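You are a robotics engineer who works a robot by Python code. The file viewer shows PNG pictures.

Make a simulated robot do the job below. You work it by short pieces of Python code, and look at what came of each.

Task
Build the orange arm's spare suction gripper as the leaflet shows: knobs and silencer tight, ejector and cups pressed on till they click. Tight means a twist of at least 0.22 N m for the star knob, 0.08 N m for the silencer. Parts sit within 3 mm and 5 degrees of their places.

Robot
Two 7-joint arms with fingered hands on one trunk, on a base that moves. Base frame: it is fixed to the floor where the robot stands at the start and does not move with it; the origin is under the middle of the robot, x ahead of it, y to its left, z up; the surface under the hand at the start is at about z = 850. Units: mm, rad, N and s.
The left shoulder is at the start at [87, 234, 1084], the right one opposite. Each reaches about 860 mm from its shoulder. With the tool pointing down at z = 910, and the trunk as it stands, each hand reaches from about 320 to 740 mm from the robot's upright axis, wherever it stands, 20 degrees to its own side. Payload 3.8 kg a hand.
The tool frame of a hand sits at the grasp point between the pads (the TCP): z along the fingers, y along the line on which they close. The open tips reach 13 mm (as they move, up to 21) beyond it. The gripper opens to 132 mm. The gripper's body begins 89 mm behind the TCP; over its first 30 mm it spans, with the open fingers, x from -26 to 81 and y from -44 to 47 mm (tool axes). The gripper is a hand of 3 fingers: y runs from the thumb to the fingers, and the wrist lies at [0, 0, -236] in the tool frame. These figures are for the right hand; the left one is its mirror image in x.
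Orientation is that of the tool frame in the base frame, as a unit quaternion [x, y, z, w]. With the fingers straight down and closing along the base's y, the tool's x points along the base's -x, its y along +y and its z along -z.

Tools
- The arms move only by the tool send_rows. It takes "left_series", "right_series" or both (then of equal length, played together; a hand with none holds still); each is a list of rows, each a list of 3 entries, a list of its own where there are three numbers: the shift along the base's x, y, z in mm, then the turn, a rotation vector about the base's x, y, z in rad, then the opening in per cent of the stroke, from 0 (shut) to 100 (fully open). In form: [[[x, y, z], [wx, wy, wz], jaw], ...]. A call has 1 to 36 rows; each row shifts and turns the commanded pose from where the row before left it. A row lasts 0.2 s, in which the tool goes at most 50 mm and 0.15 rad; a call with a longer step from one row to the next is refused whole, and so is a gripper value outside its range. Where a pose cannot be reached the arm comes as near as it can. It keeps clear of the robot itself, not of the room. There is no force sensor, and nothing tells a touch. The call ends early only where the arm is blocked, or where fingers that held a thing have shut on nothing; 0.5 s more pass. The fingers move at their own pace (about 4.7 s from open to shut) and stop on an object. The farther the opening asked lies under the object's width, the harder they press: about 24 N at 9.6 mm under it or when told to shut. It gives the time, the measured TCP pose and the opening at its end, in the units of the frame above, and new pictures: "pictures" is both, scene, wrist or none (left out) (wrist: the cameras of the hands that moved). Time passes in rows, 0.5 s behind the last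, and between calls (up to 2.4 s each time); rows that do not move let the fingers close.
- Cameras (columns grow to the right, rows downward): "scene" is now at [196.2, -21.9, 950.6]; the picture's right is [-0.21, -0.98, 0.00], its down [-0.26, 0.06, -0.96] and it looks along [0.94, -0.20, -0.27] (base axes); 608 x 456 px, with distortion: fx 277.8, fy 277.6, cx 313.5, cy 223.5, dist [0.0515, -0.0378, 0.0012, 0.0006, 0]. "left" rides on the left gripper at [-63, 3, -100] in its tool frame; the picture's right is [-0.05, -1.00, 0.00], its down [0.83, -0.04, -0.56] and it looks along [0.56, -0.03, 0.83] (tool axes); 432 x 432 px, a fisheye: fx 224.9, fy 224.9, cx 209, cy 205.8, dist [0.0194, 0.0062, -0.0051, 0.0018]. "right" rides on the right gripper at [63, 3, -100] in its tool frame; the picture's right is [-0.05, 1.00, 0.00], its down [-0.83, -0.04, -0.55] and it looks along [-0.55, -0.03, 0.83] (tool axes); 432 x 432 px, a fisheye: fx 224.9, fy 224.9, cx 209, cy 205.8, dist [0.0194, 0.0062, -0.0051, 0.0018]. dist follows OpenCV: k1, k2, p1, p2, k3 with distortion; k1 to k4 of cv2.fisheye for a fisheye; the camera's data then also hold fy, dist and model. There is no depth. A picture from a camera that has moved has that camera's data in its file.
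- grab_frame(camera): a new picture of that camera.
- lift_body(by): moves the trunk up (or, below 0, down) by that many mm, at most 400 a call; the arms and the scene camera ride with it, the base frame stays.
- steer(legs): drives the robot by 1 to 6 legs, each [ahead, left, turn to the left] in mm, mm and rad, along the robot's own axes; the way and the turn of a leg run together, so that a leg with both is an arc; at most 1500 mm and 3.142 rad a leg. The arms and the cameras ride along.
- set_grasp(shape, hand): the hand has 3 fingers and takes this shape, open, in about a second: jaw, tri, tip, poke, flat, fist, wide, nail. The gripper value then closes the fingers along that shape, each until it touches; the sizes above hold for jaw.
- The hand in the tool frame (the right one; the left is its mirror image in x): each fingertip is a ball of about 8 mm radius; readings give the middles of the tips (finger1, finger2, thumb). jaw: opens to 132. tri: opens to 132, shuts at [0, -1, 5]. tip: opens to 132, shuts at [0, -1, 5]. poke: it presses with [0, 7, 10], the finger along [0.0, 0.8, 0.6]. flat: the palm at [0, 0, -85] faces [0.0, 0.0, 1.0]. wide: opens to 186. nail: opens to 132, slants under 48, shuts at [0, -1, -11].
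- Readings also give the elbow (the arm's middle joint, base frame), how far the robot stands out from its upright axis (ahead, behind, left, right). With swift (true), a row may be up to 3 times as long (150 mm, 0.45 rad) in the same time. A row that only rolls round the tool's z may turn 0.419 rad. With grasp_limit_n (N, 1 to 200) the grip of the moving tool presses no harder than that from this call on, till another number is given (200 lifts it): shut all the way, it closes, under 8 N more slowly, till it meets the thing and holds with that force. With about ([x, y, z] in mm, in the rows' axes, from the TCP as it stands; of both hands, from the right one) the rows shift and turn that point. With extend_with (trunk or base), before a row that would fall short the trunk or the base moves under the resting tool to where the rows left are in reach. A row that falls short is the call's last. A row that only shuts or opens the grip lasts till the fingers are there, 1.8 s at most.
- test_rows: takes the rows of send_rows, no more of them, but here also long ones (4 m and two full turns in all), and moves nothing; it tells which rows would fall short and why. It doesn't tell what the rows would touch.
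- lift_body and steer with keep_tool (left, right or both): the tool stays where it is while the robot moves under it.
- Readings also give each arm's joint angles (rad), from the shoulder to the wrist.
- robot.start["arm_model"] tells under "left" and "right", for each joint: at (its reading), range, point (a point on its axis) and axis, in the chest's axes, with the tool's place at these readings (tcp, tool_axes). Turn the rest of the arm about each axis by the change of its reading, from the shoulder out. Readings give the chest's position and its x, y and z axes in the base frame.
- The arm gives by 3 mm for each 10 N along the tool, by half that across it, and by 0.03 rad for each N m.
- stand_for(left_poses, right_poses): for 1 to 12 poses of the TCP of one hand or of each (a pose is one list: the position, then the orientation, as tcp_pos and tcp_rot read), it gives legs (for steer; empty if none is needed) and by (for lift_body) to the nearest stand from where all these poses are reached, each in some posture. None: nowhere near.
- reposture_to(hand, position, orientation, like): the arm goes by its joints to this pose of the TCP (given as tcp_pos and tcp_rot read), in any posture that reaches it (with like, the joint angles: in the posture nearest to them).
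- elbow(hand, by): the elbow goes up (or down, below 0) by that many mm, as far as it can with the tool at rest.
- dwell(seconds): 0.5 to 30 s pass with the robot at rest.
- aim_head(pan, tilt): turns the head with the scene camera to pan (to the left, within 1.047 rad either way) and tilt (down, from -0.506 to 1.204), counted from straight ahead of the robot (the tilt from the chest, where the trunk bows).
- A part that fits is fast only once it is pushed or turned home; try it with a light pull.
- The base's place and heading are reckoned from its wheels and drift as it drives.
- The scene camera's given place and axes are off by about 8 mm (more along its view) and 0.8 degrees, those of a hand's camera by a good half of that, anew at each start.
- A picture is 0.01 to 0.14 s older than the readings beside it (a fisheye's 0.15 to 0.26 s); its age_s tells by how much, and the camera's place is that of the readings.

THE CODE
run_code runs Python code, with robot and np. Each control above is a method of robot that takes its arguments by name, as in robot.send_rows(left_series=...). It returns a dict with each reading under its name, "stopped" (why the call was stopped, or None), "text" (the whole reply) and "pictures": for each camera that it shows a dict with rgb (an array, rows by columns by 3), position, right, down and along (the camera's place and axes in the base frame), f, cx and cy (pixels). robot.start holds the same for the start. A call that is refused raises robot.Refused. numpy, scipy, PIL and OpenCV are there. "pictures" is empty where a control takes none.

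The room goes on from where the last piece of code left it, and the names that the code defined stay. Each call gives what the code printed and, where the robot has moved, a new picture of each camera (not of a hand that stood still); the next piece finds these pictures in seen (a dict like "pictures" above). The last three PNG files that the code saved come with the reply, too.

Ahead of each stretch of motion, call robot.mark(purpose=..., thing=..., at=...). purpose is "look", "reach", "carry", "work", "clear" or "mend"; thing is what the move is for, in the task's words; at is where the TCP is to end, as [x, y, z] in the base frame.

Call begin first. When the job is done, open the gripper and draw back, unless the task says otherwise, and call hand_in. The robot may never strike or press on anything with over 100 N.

Request:
begin()

```text
The code runs in /workdir/runs/start0.
clock: 0.0
left_tcp_pos: [493.0, 122.9, 986.9]
left_tcp_rot: [-0.001, 1.0, 0.0, 0.0]
left_width: 132.1
left_shape: jaw
left_fingertips: [[-11.7, 74.4, 5.6], [12.1, 74.4, 5.0], [-0.3, -75.0, 3.5]]
left_joint angles: [2.014, 1.021, -1.04, 1.756, -1.363, 1.838, -0.339]
left_elbow: [372.5, 383.9, 1141.1]
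right_tcp_pos: [330.6, -169.1, 1123.1]
right_tcp_rot: [0.001, 1.0, -0.001, 0.0]
right_width: 131.9
right_shape: jaw
right_fingertips: [[12.2, 73.8, 5.3], [-11.2, 74.0, 4.8], [0.1, -75.1, 4.3]]
right_joint angles: [2.262, 1.258, -0.808, 2.061, 2.3, -2.011, 0.005]
right_elbow: [306.8, -430.6, 1216.8]
trunk travel left (down, up): [-377.0, 105.0]
robot x, y, heading: [3.3, -0.0, 0.005]
stands out: [579.0, 280.0, 451.0, 504.0]
chest position: [40.7, -0.1, 1076.9]
chest axes: [[0.8943, 0.0, -0.4475], [0.0, 1.0, 0.0], [0.4475, 0.0, 0.8943]]
head pan, tilt: [-0.213, 0.269]
at 0 s; pictures: scene, right, left
```

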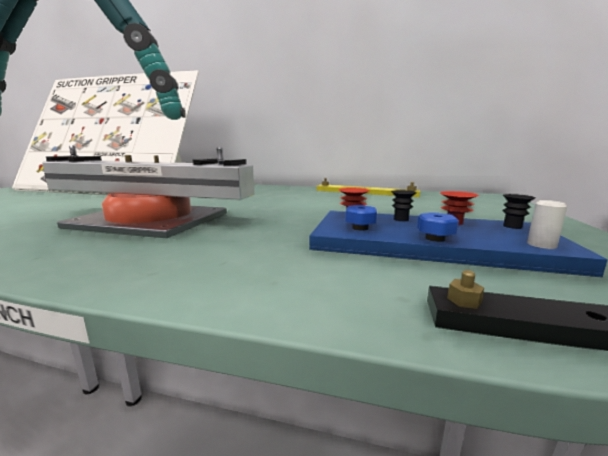

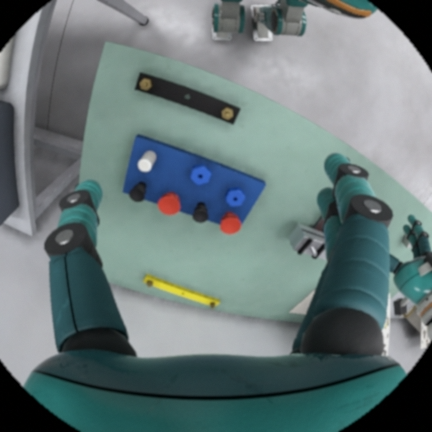

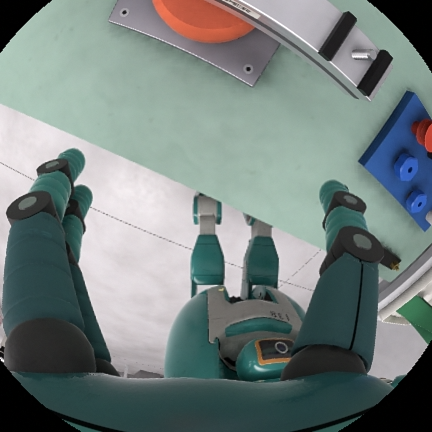

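```python
import numpy as np, cv2, json, os
from PIL import Image
s = robot.start
for k,v in s.items():
    if k not in ('pictures','text'):
        print(k, v)
for k,p in s['pictures'].items():
    print(k, {a:(b if a!='rgb' else b.shape) for a,b in p.items()})
print(os.getcwd(), os.listdir('.'))
def up(p, name, box=None, sc=3):
    im = Image.fromarray(p['rgb'])
    if box: im = im.crop(box)
    im = im.resize((int(im.width*sc), int(im.height*sc)), Image.BICUBIC)
    im.save(name)
up(s['pictures']['scene'],'a.png',(0,50,270,250),5)
up(s['pictures']['scene'],'b.png',(290,160,608,360),4)
up(s['pictures']['right'],'c.png',None,3)
```

```text
stopped None
clock 0.0
left_tcp_pos [493.0, 122.9, 986.9]
left_tcp_rot [-0.001, 1.0, 0.0, 0.0]
left_width 132.1
left_shape jaw
left_fingertips [[-11.7, 74.4, 5.6], [12.1, 74.4, 5.0], [-0.3, -75.0, 3.5]]
left_joint angles [2.014, 1.021, -1.04, 1.756, -1.363, 1.838, -0.339]
left_elbow [372.5, 383.9, 1141.1]
right_tcp_pos [330.6, -169.1, 1123.1]
right_tcp_rot [0.001, 1.0, -0.001, 0.0]
right_width 131.9
right_shape jaw
right_fingertips [[12.2, 73.8, 5.3], [-11.2, 74.0, 4.8], [0.1, -75.1, 4.3]]
right_joint angles [2.262, 1.258, -0.808, 2.061, 2.3, -2.011, 0.005]
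right_elbow [306.8, -430.6, 1216.8]
trunk travel left (down, up) [-377.0, 105.0]
robot x, y, heading [3.3, -0.0, 0.005]
stands out [579.0, 280.0, 451.0, 504.0]
chest position [40.7, -0.1, 1076.9]
chest axes [[0.8943, 0.0, -0.4475], [0.0, 1.0, 0.0], [0.4475, 0.0, 0.8943]]
head pan, tilt [-0.213, 0.269]
arm_model {'left': {'at': [2.01376, 1.02189, -1.03987, 1.75528, -1.36363, 1.83696, -0.33842], 'range': [[-1.15192, 2.96706], [-0.40143, 2.56563], [-2.56563, 2.56563], [0.03491, 2.51327], [-2.86234, 2.86234], [-2.00713, 2.00713], [-3.00197, 3.00197]], 'point': [[20.0, 173.9, 0.0], [38.4, 234.3, 27.8], [104.0, 286.2, 76.4], [265.9, 382.7, 204.0], [303.3, 307.2, 257.3], [337.3, 123.0, 333.9], [361.9, 123.0, 284.7]], 'axis': [[0.0, -0.9553, -0.2955], [-0.4286, -0.267, 0.8632], [-0.6782, -0.5362, -0.5026], [0.6718, -0.1752, -0.7197], [-0.1684, 0.9101, -0.3787], [0.8441, 0.3315, 0.4214], [-0.4469, 0.0005, 0.8946]], 'slides': [False, False, False, False, False, False, False], 'tcp': [443.0, 122.9, 122.5], 'tool_axes': [[-0.8946, 0.0004, -0.4469], [0.0006, 1.0, -0.0002], [0.4469, -0.0005, -0.8946]]}, 'right': {'at': [2.26125, 1.25838, -0.80879, 2.06158, 2.29982, -2.0101, 0.00559], 'range': [[-1.15192, 2.96706], [-0.40143, 2.56563], [-2.56563, 2.56563], [0.03491, 2.51327], [-2.86234, 2.86234], [-2.00713, 2.00713], [-3.00197, 3.00197]], 'point': [[20.0, -173.9, 0.0], [35.7, -233.0, 31.9], [78.6, -298.2, 89.1], [179.1, -430.5, 244.7], [172.4, -352.6, 306.6], [133.1, -169.5, 383.3], [157.7, -169.5, 334.1]], 'axis': [[0.0, -0.9553, 0.2955], [0.6369, -0.2278, -0.7365], [0.4431, -0.6736, 0.5916], [-0.8963, -0.3206, 0.3063], [-0.1942, 0.9049, 0.3789], [0.8944, 0.0046, 0.4473], [0.4473, 0.0005, -0.8944]], 'slides': [False, False, False, False, False, False, False], 'tcp': [238.8, -169.4, 171.9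], 'tool_axes': [[-0.8944, 0.001, -0.4473], [0.0007, 1.0, 0.0009], [0.4473, 0.0005, -0.8944]]}}
scene {'position': array([196.2, -21.9, 950.6]), 'right': array([-0.2115, -0.9774,  0.    ]), 'down': array([-0.2597,  0.0562, -0.9641]), 'along': array([ 0.9422, -0.2039, -0.2657]), 'f': 277.8, 'cx': 313.5, 'cy': 223.5, 'fy': 277.6, 'dist': array([ 0.0515, -0.0378,  0.0012,  0.0006,  0.    ]), 'model': 'radial', 'age_s': 0.021, 'rgb': (456, 608, 3)}
right {'position': array([ 267.5, -166.4, 1222.7]), 'right': array([ 5.220e-02,  9.986e-01, -5.000e-04]), 'down': array([ 0.8303, -0.043 ,  0.5556]), 'along': array([ 0.5549, -0.0295, -0.8314]), 'f': 224.9, 'cx': 209.0, 'cy': 205.8, 'fy': 224.9, 'dist': array([ 0.0194,  0.0062, -0.0051,  0.0018]), 'model': 'fisheye', 'age_s': 0.208, 'rgb': (432, 432, 3)}
left {'position': array([ 555. ,  124.8, 1087.3]), 'right': array([ 0.0537, -0.9986,  0.0019]), 'down': array([-0.8297, -0.0437,  0.5565]), 'along': array([-0.5557, -0.0314, -0.8308]), 'f': 224.9, 'cx': 209.0, 'cy': 205.8, 'fy': 224.9, 'dist': array([ 0.0194,  0.0062, -0.0051,  0.0018]), 'model': 'fisheye', 'age_s': 0.183, 'rgb': (432, 432, 3)}
/workdir/runs/start0 ['now.json', '.link', '.new', '.mark', '.shown', 'printed.txt', 'pics']
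at 0 s; pictures: a.png, b.png, c.png
```

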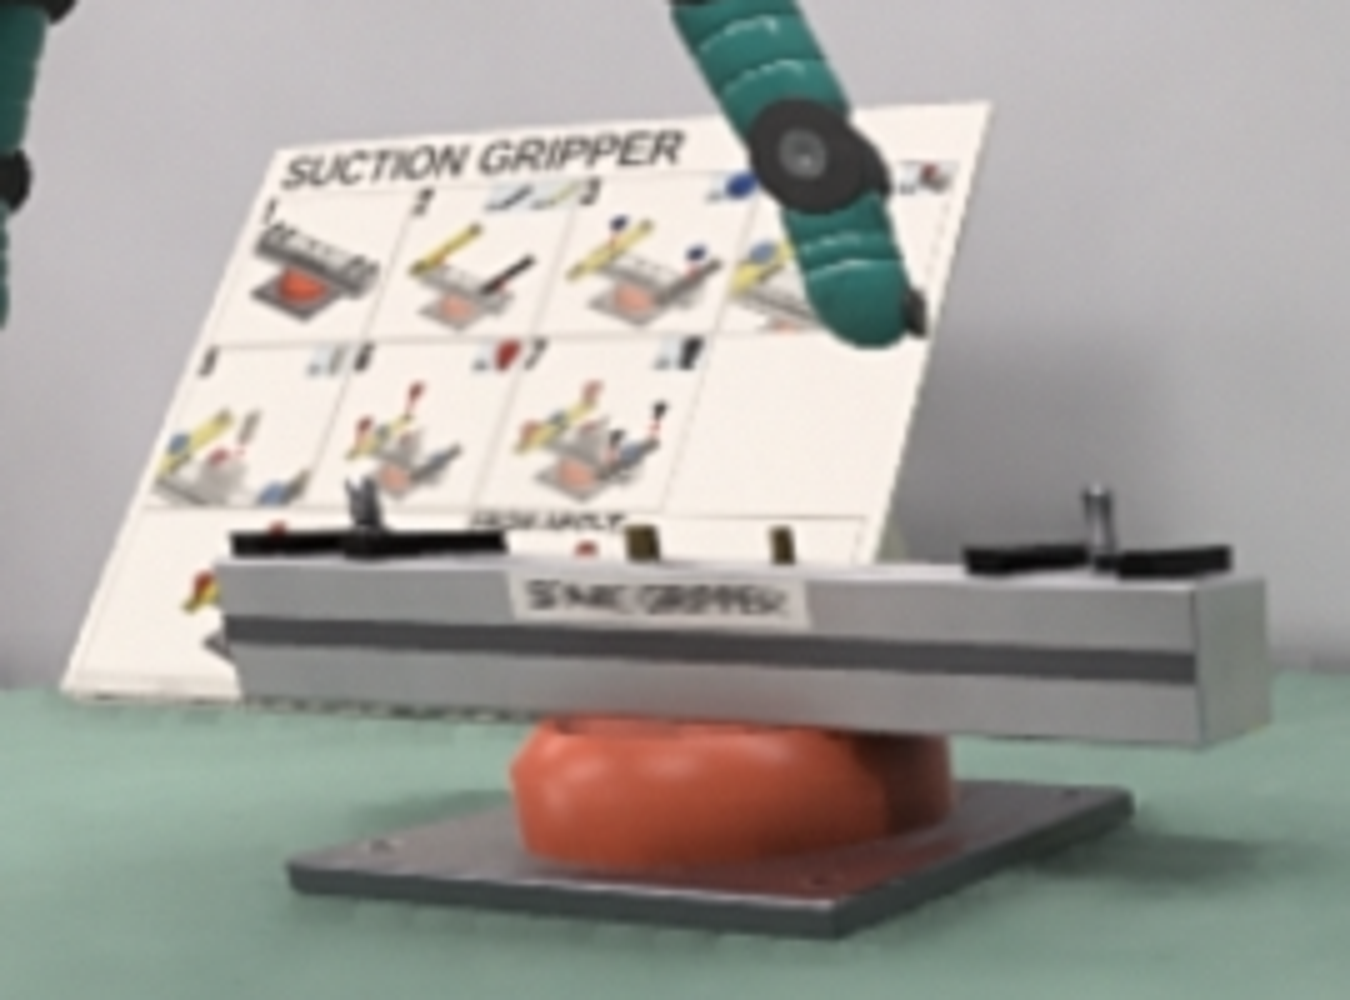

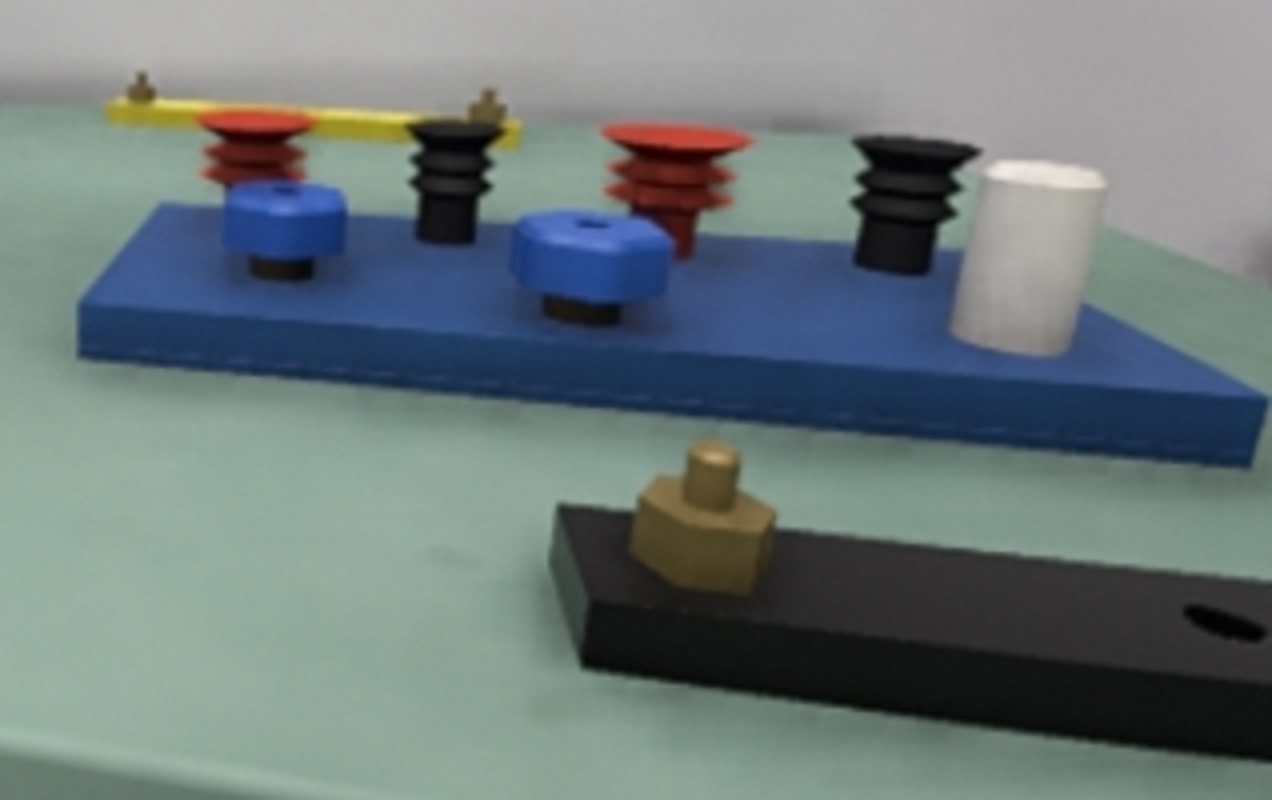

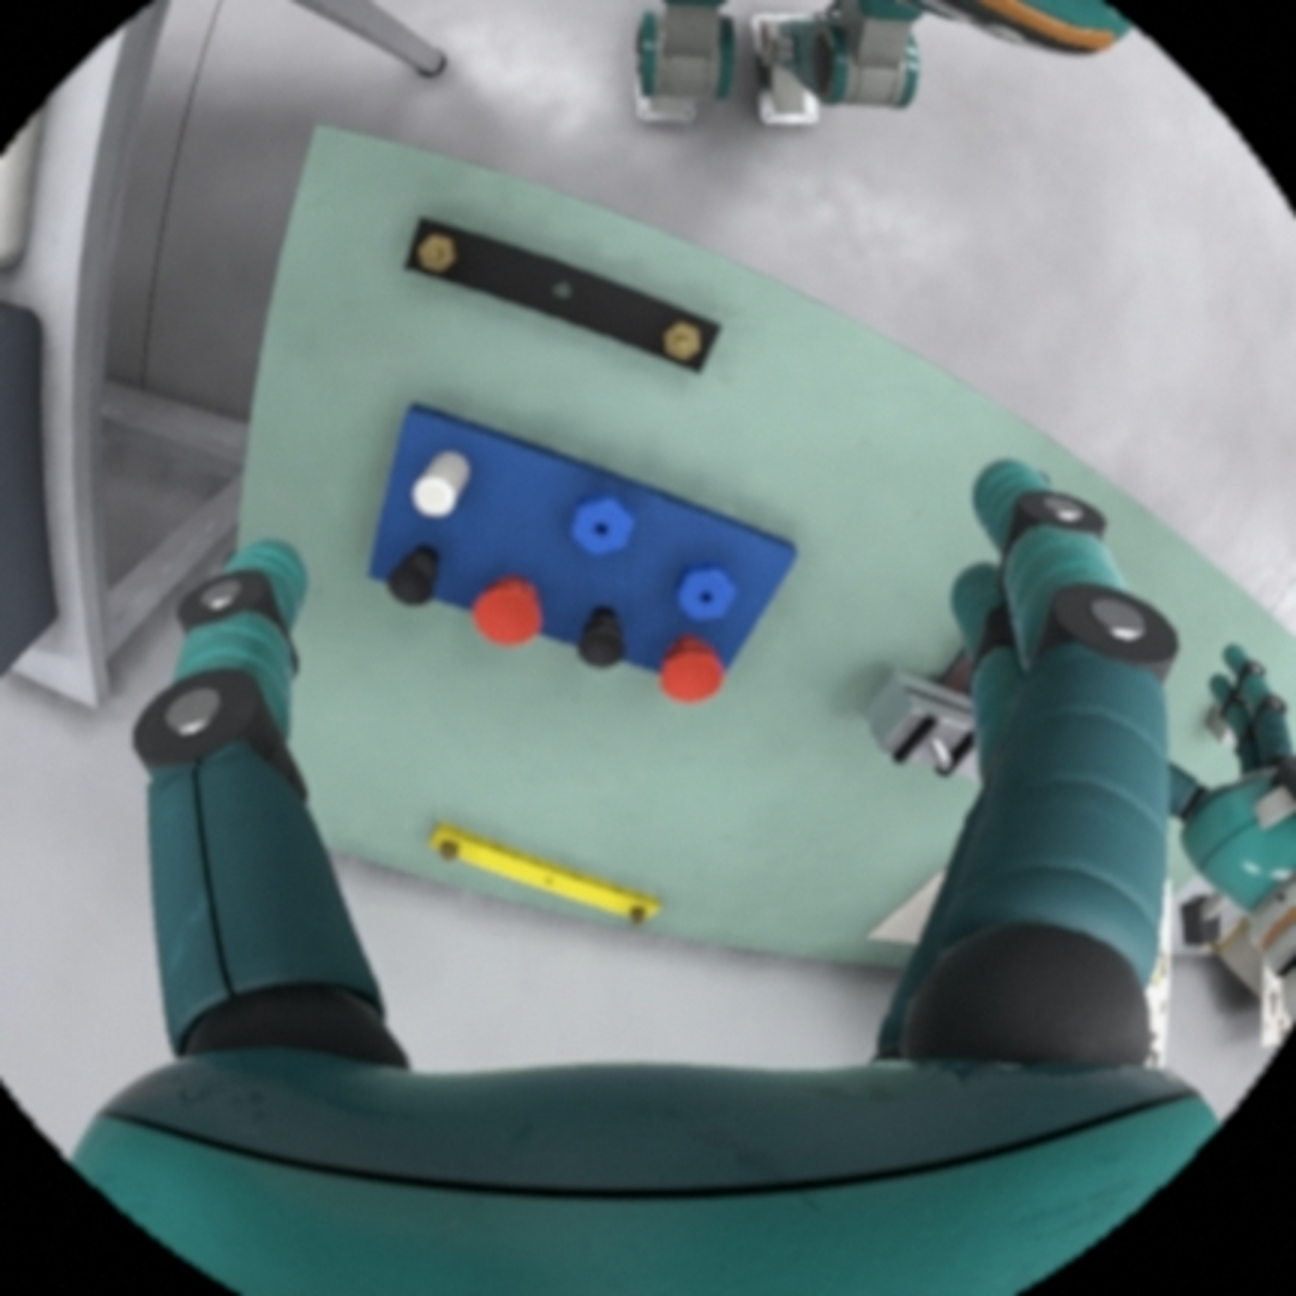

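```python
from scipy.spatial.transform import Rotation as Rot
np.set_printoptions(precision=3, suppress=True, linewidth=160)
def camR(p):
    R = np.array([p['right'],p['down'],p['along']],float)
    U,_,Vt = np.linalg.svd(R); return U@Vt
def Kmat(p): return np.array([[p['f'],0,p['cx']],[0,p['fy'],p['cy']],[0,0,1.]])
def proj(p, P):
    P = np.asarray(P,float); sh=P.shape[:-1]
    X = (P.reshape(-1,3)-np.asarray(p['position']))@camR(p).T
    d = np.asarray(p['dist'])
    if p['model']=='fisheye':
        r = np.hypot(X[:,0],X[:,1])+1e-12; th=np.arctan2(r,X[:,2])
        td = th*(1+d[0]*th**2+d[1]*th**4+d[2]*th**6+d[3]*th**8)
        u = p['f']*td*X[:,0]/r+p['cx']; v=p['fy']*td*X[:,1]/r+p['cy']
    else:
        z=np.where(X[:,2]>1,X[:,2],np.nan)
        x=X[:,0]/z; y=X[:,1]/z; r2=x*x+y*y
        r2=np.where(r2<2.6,r2,np.nan)
        k=1+d[0]*r2+d[1]*r2**2+d[4]*r2**3
        u=p['f']*(x*k+2*d[2]*x*y+d[3]*(r2+2*x*x))+p['cx']
        v=p['fy']*(y*k+d[2]*(r2+2*y*y)+2*d[3]*x*y)+p['cy']
    return np.stack([u,v],-1).reshape(sh+(2,))
def ray(p, uv):
    uv=np.asarray(uv,float).reshape(-1,2); d=np.asarray(p['dist'])
    if p['model']=='fisheye':
        x=(uv[:,0]-p['cx'])/p['f']; y=(uv[:,1]-p['cy'])/p['fy']; td=np.hypot(x,y)+1e-12; th=td.copy()
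        for _ in range(20):
            th=td/(1+d[0]*th**2+d[1]*th**4+d[2]*th**6+d[3]*th**8)
        D=np.stack([np.sin(th)*x/td,np.sin(th)*y/td,np.cos(th)],-1)
    else:
        n=cv2.undistortPointsIter(uv.reshape(-1,1,2),Kmat(p),d,None,None,(3,100,1e-9)).reshape(-1,2)
        D=np.c_[n,np.ones(len(n))]; D/=np.linalg.norm(D,axis=1)[:,None]
    return D@camR(p)
def onz(p, uv, z):
    D=ray(p,uv); o=np.asarray(p['position'],float)
    P=o+D*((z-o[2])/D[:,2])[:,None]
    return P[0] if len(P)==1 else P
def tri(obs):
    A=np.zeros((3,3)); b=np.zeros(3)
    for p,uv in obs:
        d=ray(p,uv)[0]; M=np.eye(3)-np.outer(d,d); A+=M; b+=M@np.asarray(p['position'])
    P=np.linalg.solve(A,b)
    return P,[np.round(proj(p,P)-np.array(uv),1) for p,uv in obs]
def topview(p,z,xr,yr,sc=2,name=None,grid=50):
    # image up = +x, image right = -y
    xs=np.arange(xr[1],xr[0],-1/sc); ys=np.arange(yr[1],yr[0],-1/sc)
    Y,X=np.meshgrid(ys,xs)
    uv=proj(p,np.stack([X,Y,np.full_like(X,z)],-1)); uv=np.nan_to_num(uv,nan=-10).astype(np.float32)
    im=cv2.remap(p['rgb'],uv[...,0],uv[...,1],cv2.INTER_CUBIC)
    if grid:
        ov=im.copy()
        for x in np.arange(np.ceil(xr[0]/grid)*grid,xr[1],grid):
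            r=int(round((xr[1]-x)*sc)); cv2.line(ov,(0,r),(im.shape[1],r),(255,255,255),1); cv2.putText(im,str(int(x)),(2,r-2),0,0.45,(255,0,255),1); cv2.putText(ov,str(int(x)),(2,r-2),0,0.45,(255,0,255),1)
        for y in np.arange(np.ceil(yr[0]/grid)*grid,yr[1],grid):
            c=int(round((yr[1]-y)*sc)); cv2.line(ov,(c,0),(c,im.shape[0]),(255,255,255),1); cv2.putText(im,str(int(y)),(c+2,12),0,0.45,(255,0,255),1); cv2.putText(ov,str(int(y)),(c+2,12),0,0.45,(255,0,255),1)
        im=cv2.addWeighted(im,0.7,ov,0.3,0)
    if name: Image.fromarray(im).save(name)
    return im
P0=s['pictures']
topview(P0['right'],858,(150,850),(-500,300),1.6,'a.png')
topview(P0['left'],858,(250,850),(-300,450),1.6,'b.png')
up(P0['left'],'c.png',None,3)
```

```text
at 0 s; pictures: a.png, b.png, c.png
```

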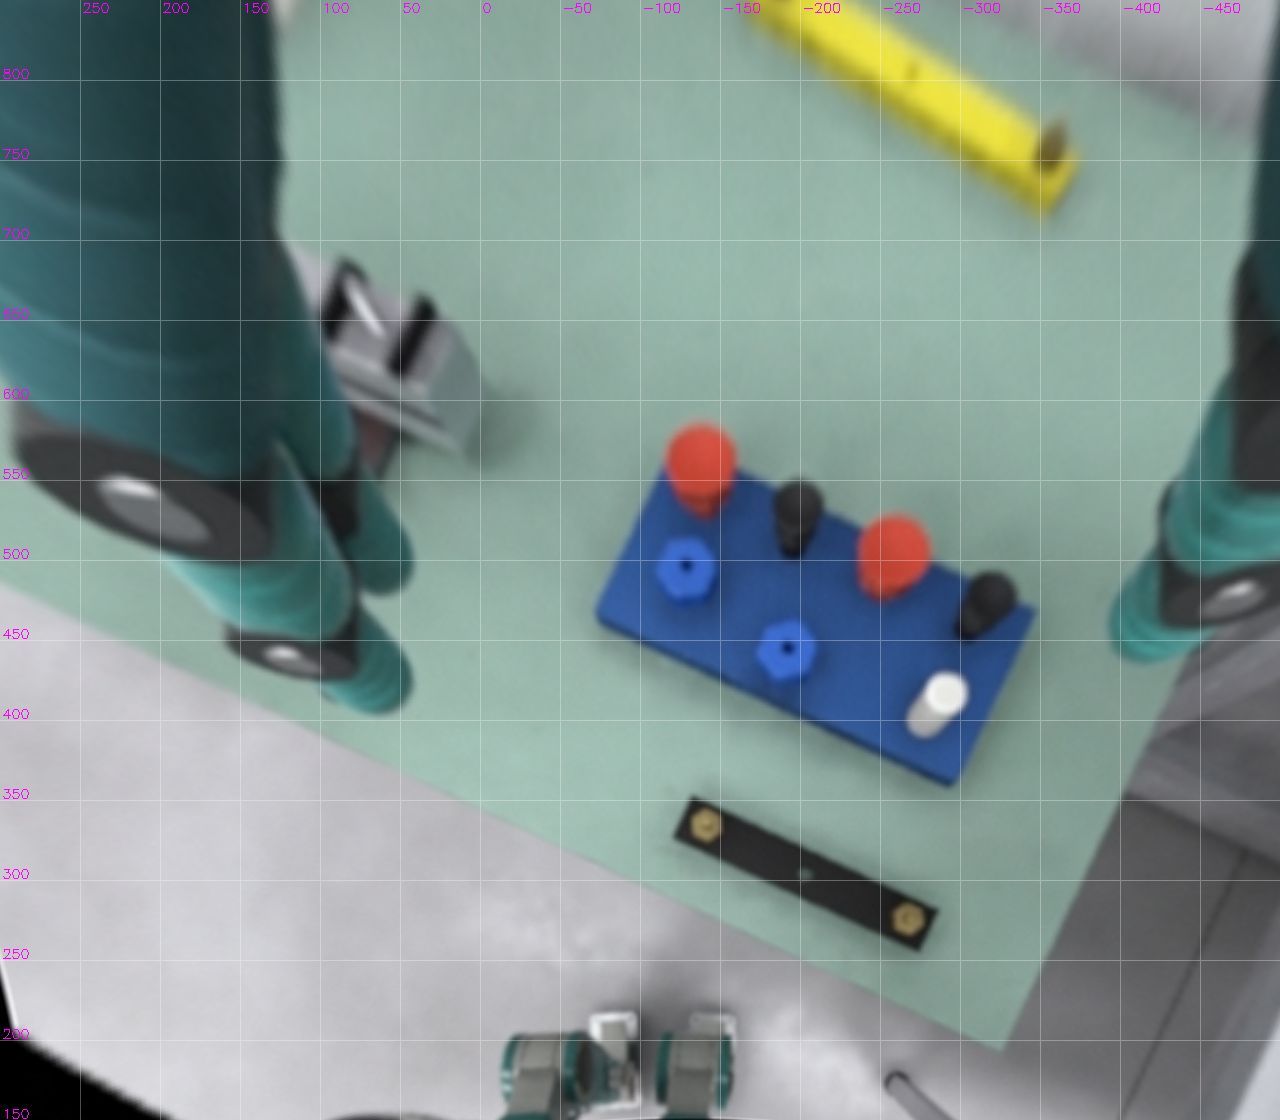

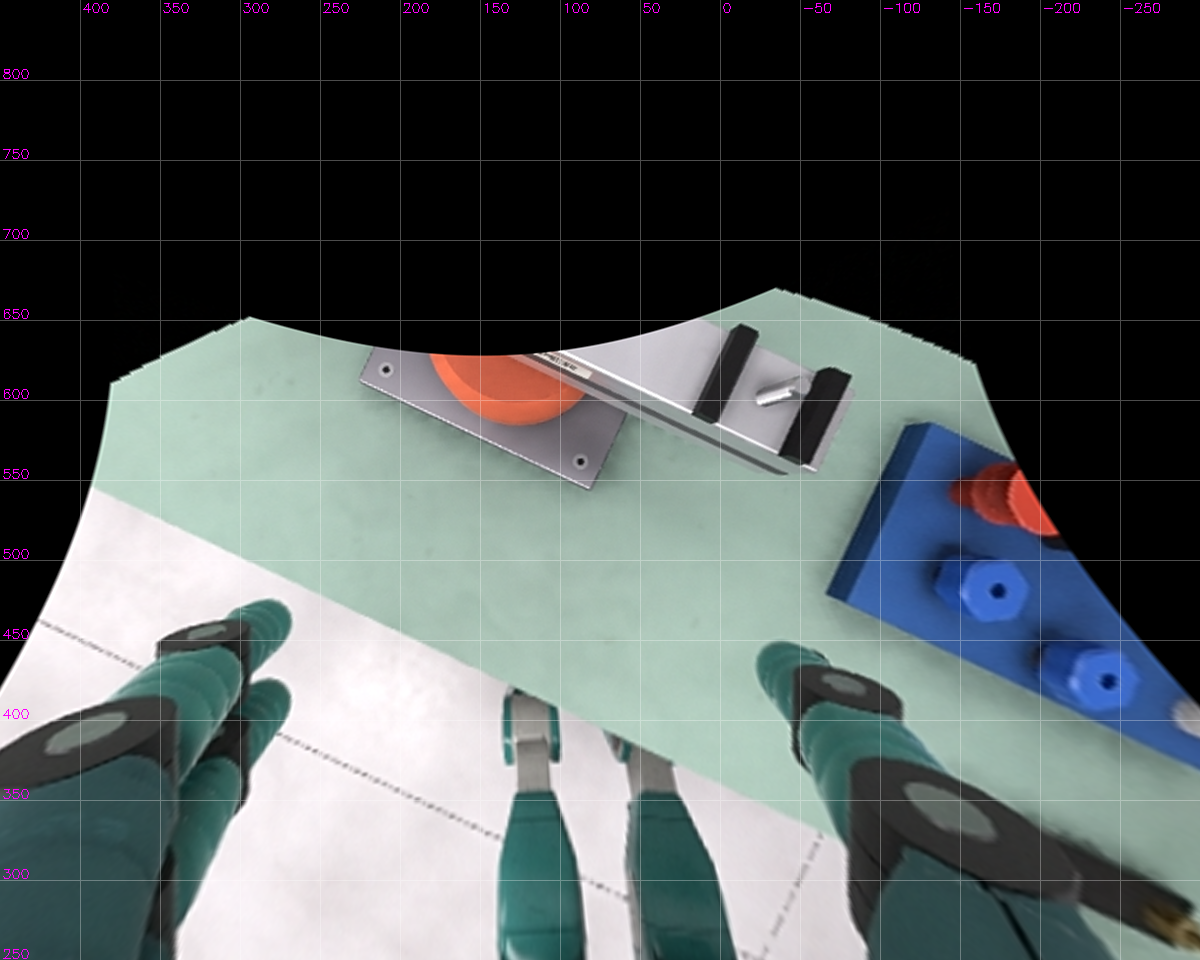

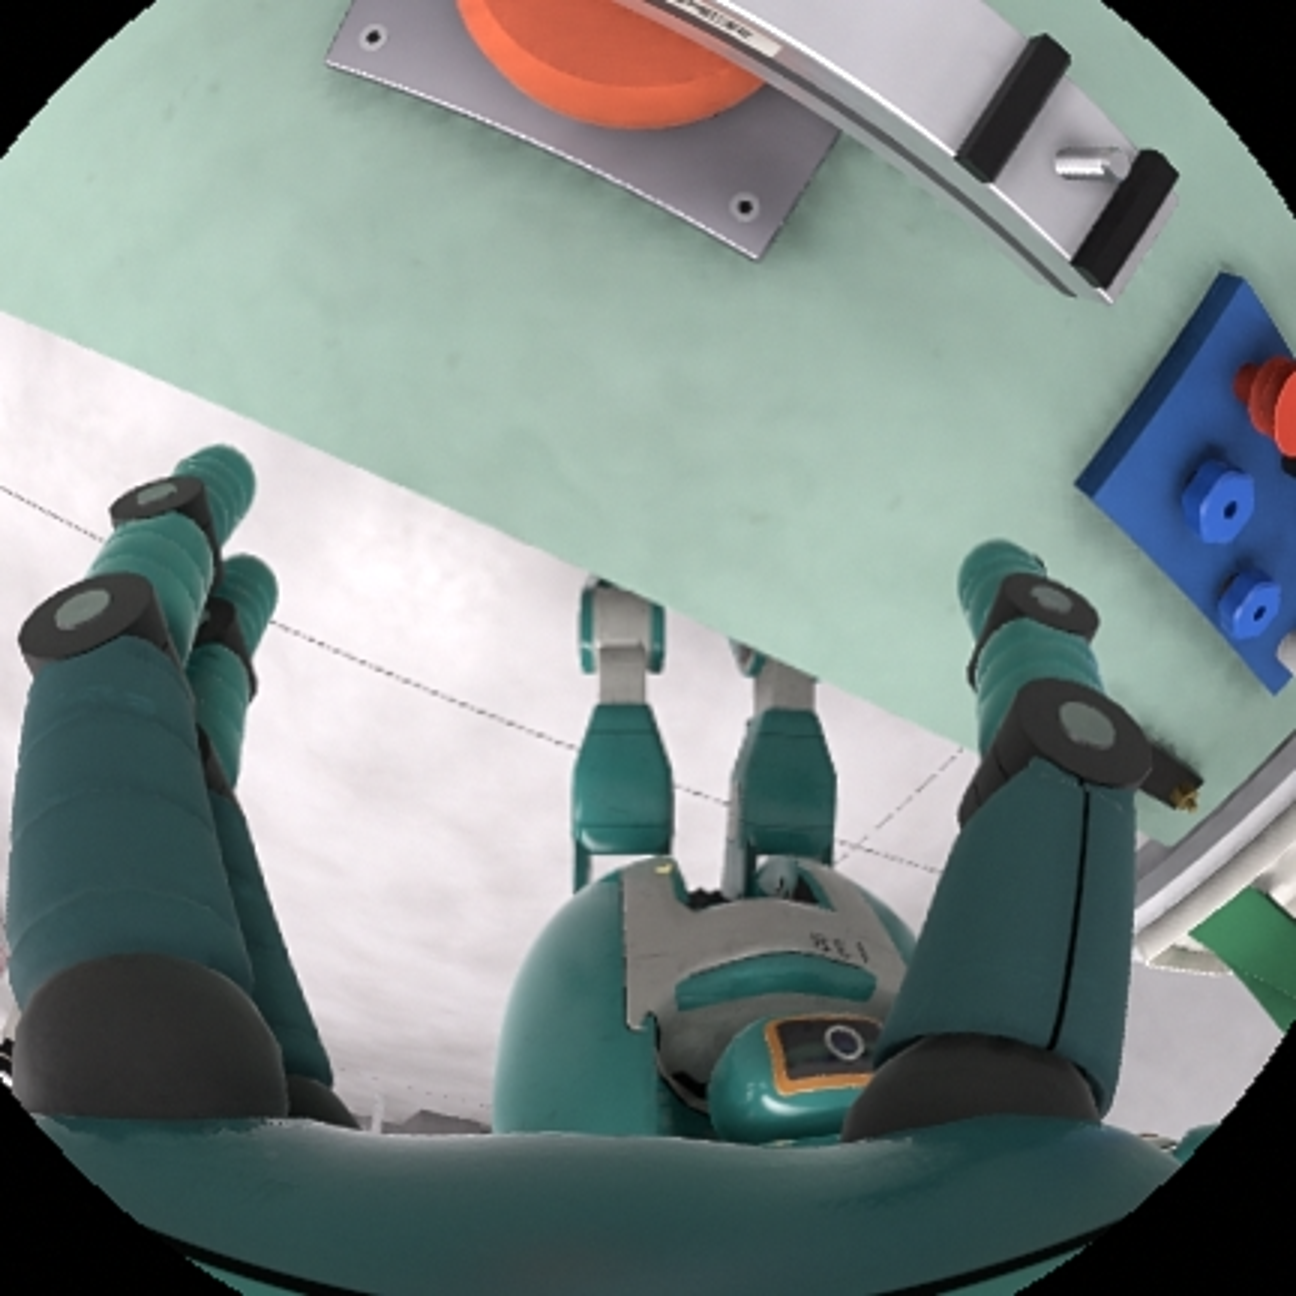

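```python
robot.mark(purpose="look", thing="leaflet and ejector", at=[493,123,987])
r = robot.aim_head(pan=0.42, tilt=0.1)
print(r['text'])
S1=r['pictures']['scene']
print({a:b for a,b in S1.items() if a!='rgb'})
up(S1,'a.png',None,2)
```

```text
clock: 1.4
left_tcp_pos: [493.0, 122.9, 986.9]
left_tcp_rot: [-0.001, 1.0, 0.0, 0.0]
left_width: 132.1
left_shape: jaw
left_fingertips: [[-11.7, 74.4, 5.6], [12.1, 74.4, 5.0], [-0.3, -75.0, 3.5]]
left_joint angles: [2.014, 1.021, -1.04, 1.756, -1.363, 1.838, -0.339]
left_elbow: [372.5, 383.9, 1141.1]
right_tcp_pos: [330.6, -169.1, 1123.1]
right_tcp_rot: [0.001, 1.0, -0.001, 0.0]
right_width: 131.9
right_shape: jaw
right_fingertips: [[12.2, 73.8, 5.3], [-11.2, 74.0, 4.8], [0.1, -75.1, 4.3]]
right_joint angles: [2.262, 1.258, -0.808, 2.061, 2.3, -2.011, 0.005]
right_elbow: [306.8, -430.6, 1216.8]
trunk travel left (down, up): [-377.0, 105.0]
robot x, y, heading: [3.3, -0.0, 0.005]
stands out: [579.0, 280.0, 451.0, 504.0]
chest position: [40.7, -0.1, 1076.9]
chest axes: [[0.8943, 0.0, -0.4475], [0.0, 1.0, 0.0], [0.4475, 0.0, 0.8943]]
head pan, tilt: [0.422, 0.099]
{'position': array([188.5,  41.9, 968. ]), 'right': array([ 0.409, -0.912,  0.   ]), 'down': array([-0.091, -0.041, -0.995]), 'along': array([ 0.908,  0.407, -0.1  ]), 'f': 277.8, 'cx': 313.5, 'cy': 223.5, 'fy': 277.6, 'dist': array([ 0.051, -0.038,  0.001,  0.001,  0.   ]), 'model': 'radial', 'age_s': 0.046}
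at 1 s; pictures: scene, a.png
```

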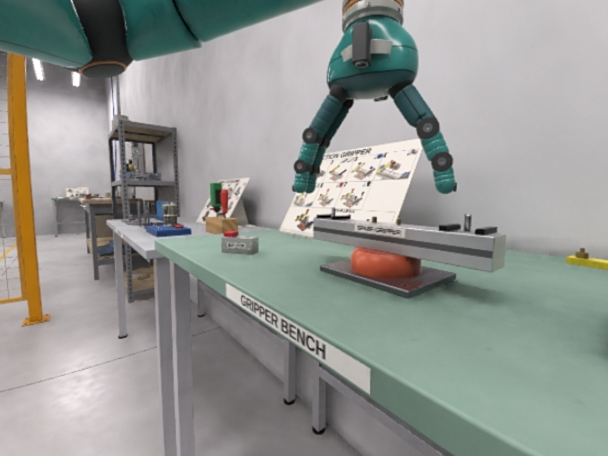

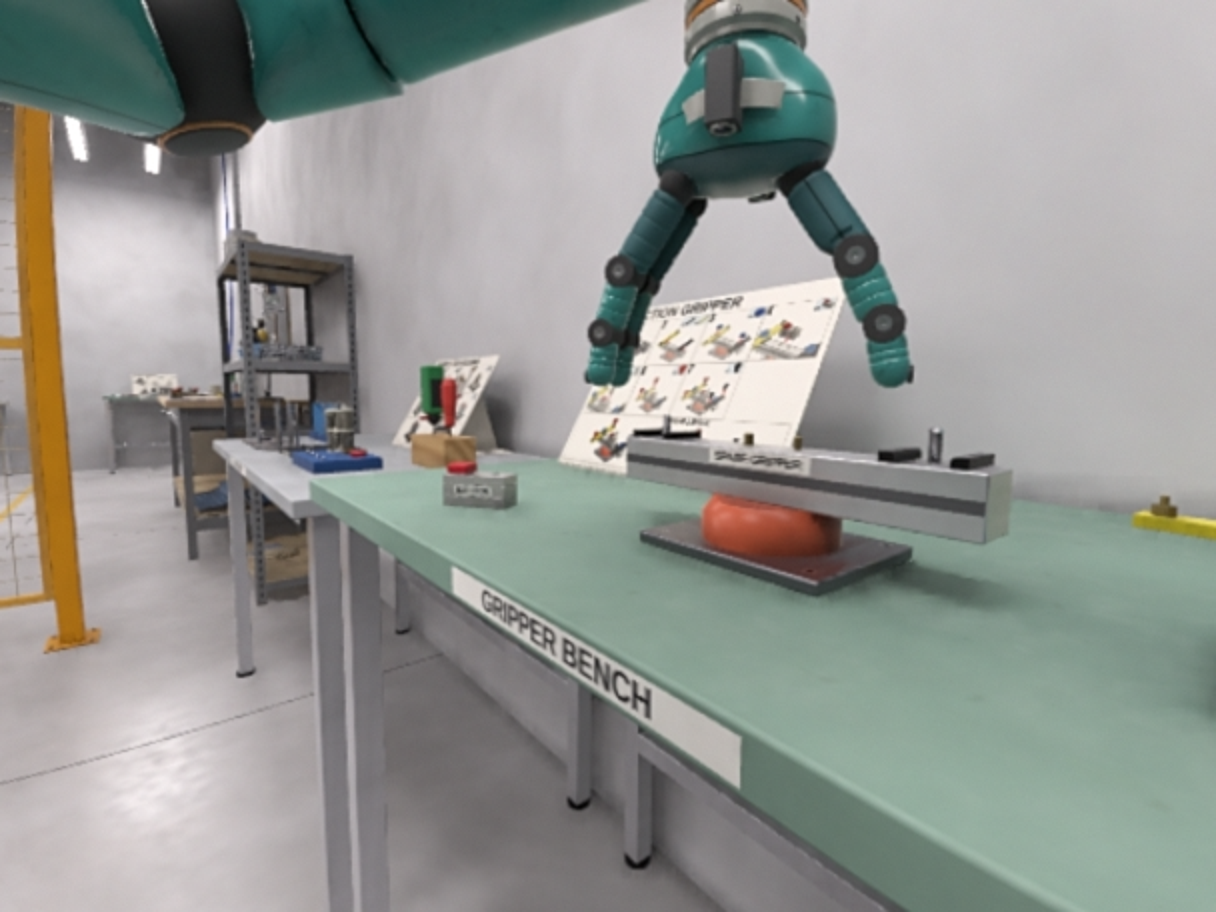

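```python
def avg(cam,n=6):
    ps=[robot.grab_frame(camera=cam)['pictures'][cam] for _ in range(n)]
    p=dict(ps[-1]); p['rgb']=np.clip(np.mean([q['rgb'].astype(float) for q in ps],0)+.5,0,255).astype(np.uint8)
    return p
S1=avg('scene',10); R0=avg('right',8); L0=avg('left',8)
S0=P0['scene']
def zoom(p,box,sc,name,pts=None,grid=10,gam=None):
    x0,y0,x1,y1=[int(v) for v in box]
    rgb=p['rgb']
    if gam: rgb=(255*(rgb/255.)**gam).astype(np.uint8)
    W,H=int((x1-x0)*sc),int((y1-y0)*sc)
    M=np.array([[sc,0,-x0*sc],[0,sc,-y0*sc]],float)
    im=cv2.warpAffine(rgb,M,(W,H),flags=cv2.INTER_CUBIC)
    if grid:
        for x in range(int(np.ceil(x0/grid)*grid),x1,grid):
            c=int((x-x0)*sc); cv2.line(im,(c,0),(c,8),(255,0,255),1); cv2.putText(im,str(x),(c+1,20),0,0.4,(255,0,255),1)
        for y in range(int(np.ceil(y0/grid)*grid),y1,grid):
            c=int((y-y0)*sc); cv2.line(im,(0,c),(8,c),(255,0,255),1); cv2.putText(im,str(y),(10,c+4),0,0.4,(255,0,255),1)
    if pts is not None:
        for u,v in np.asarray(pts).reshape(-1,2):
            if np.isfinite(u) and abs(u)<2000 and abs(v)<2000: cv2.circle(im,(int(round((u-x0)*sc)),int(round((v-y0)*sc))),2,(0,255,255),-1)
    if name: Image.fromarray(im).save(name)
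    return im
zoom(S1,(275,130,435,250),8,'a.png')
zoom(S1,(200,215,280,275),12,'b.png')
zoom(S1,(305,195,520,310),6,'c.png')
print(onz(S1,[[222,253],[252,255],[258,252]],850))
print(onz(S1,[[320,269],[408,298],[456,280]],850))
print(onz(S1,[[280,232]],850), onz(S0,[[12,189]],850))
print(robot.grab_frame(camera='scene')['text'])
```

```text
[[627.998 445.564 850.   ]
 [636.468 377.081 850.   ]
 [665.791 383.589 850.   ]]
[[593.575 212.093 850.   ]
 [519.186  70.66  850.   ]
 [620.311  17.129 850.   ]]
[961.922 508.152 850.   ] [1028.921  562.119  850.   ]
taken
at 1 s; pictures: a.png, b.png, c.png
```

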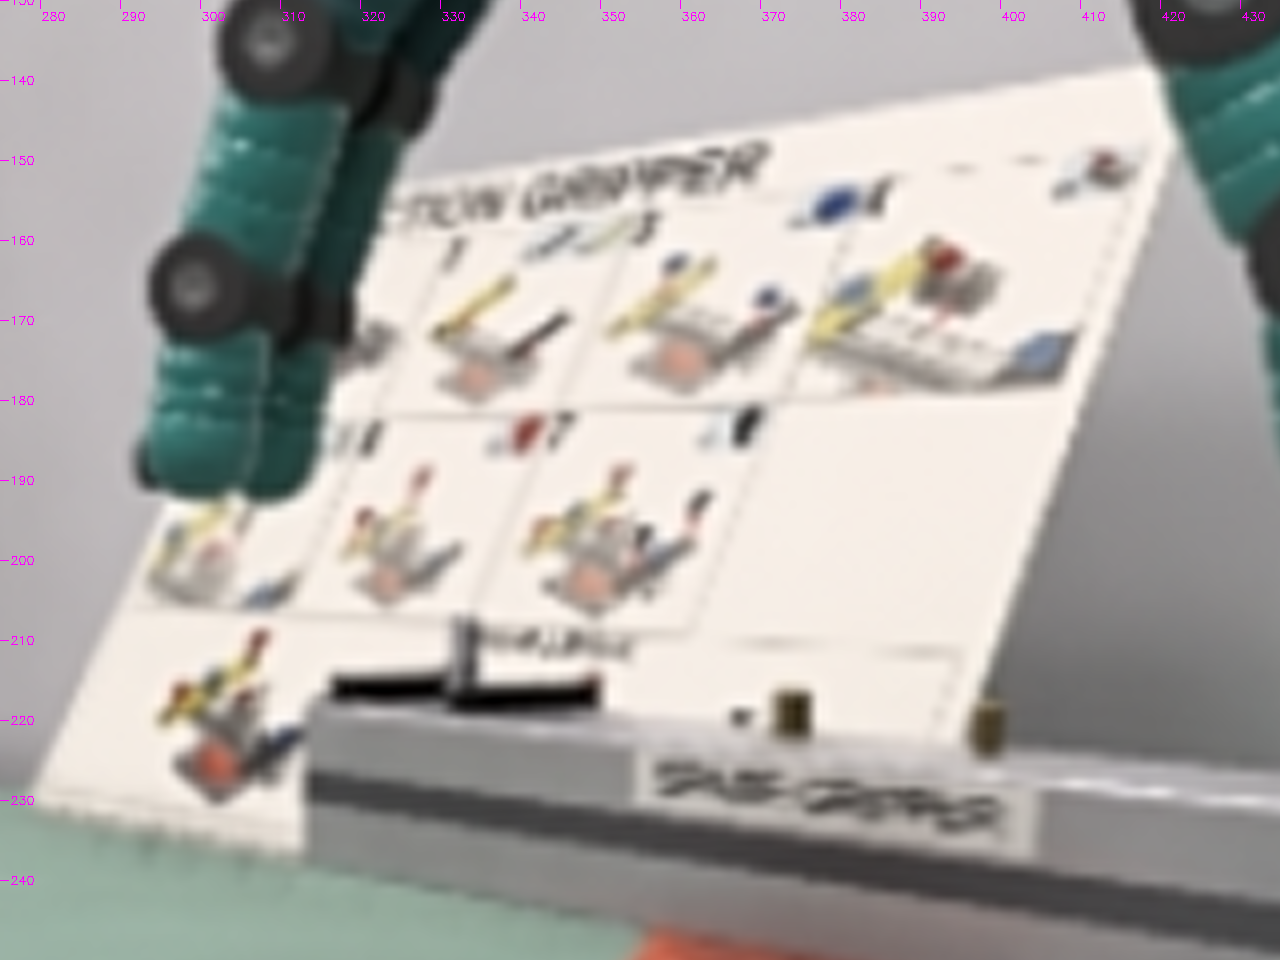

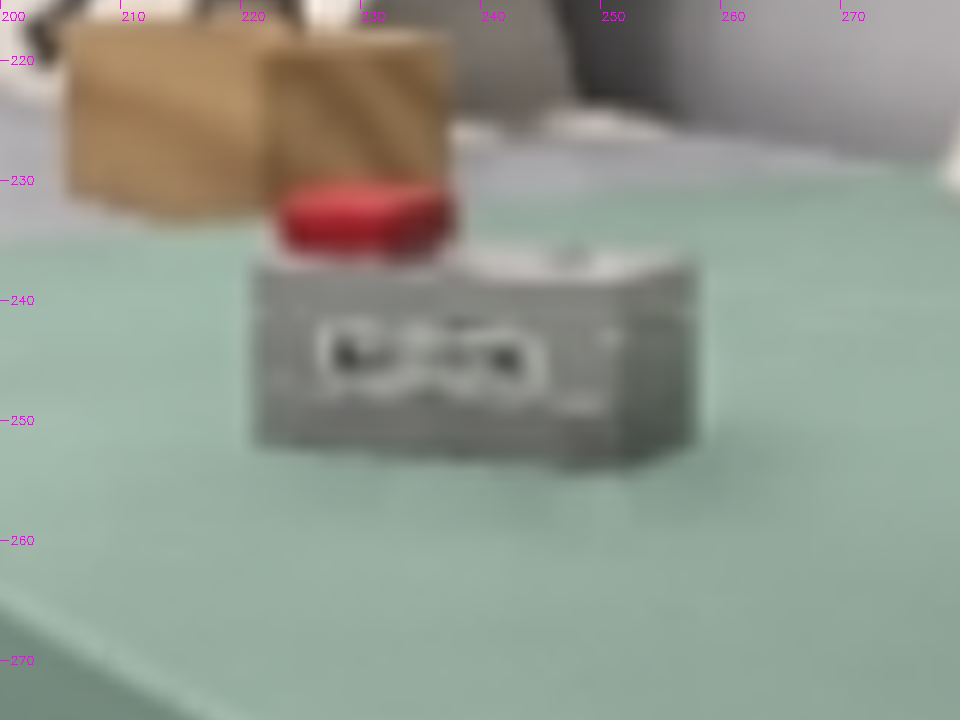

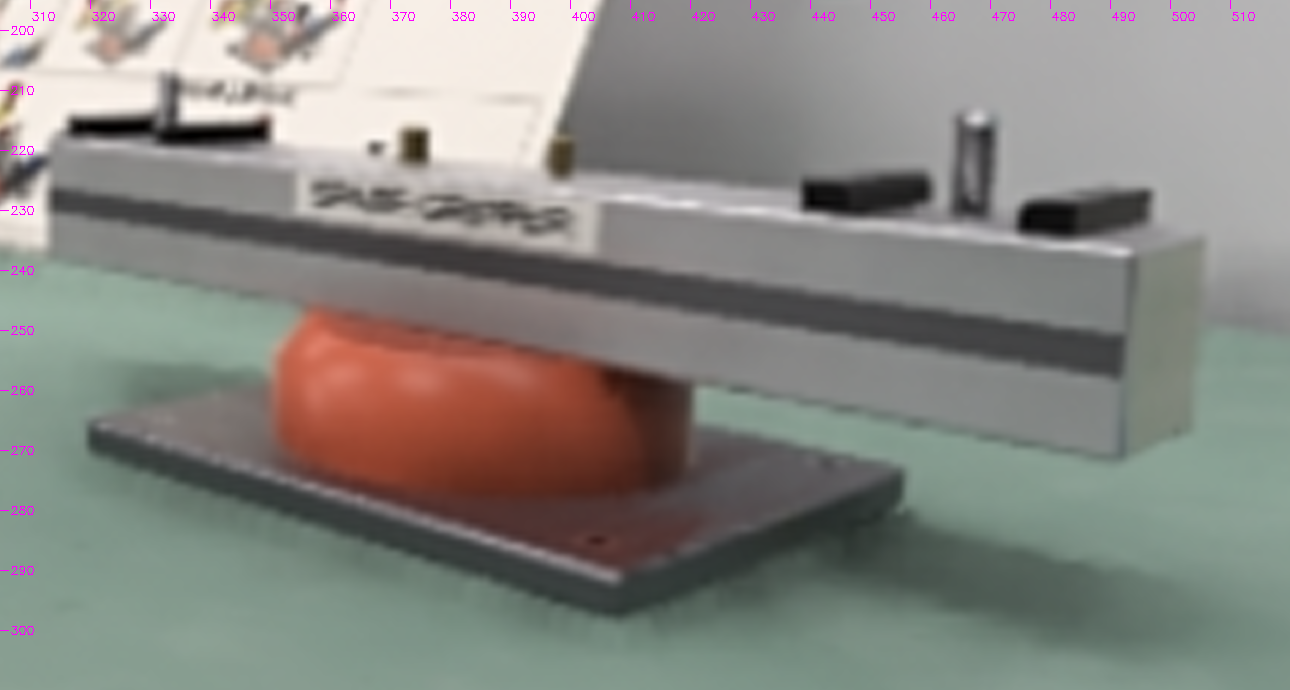

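```python
zoom(R0,(120,60,270,240),7,'a.png')
zoom(R0,(135,210,335,320),6.5,'b.png')
zoom(L0,(300,0,432,240),5.5,'c.png')
```

```text
at 1 s; pictures: a.png, b.png, c.png
```

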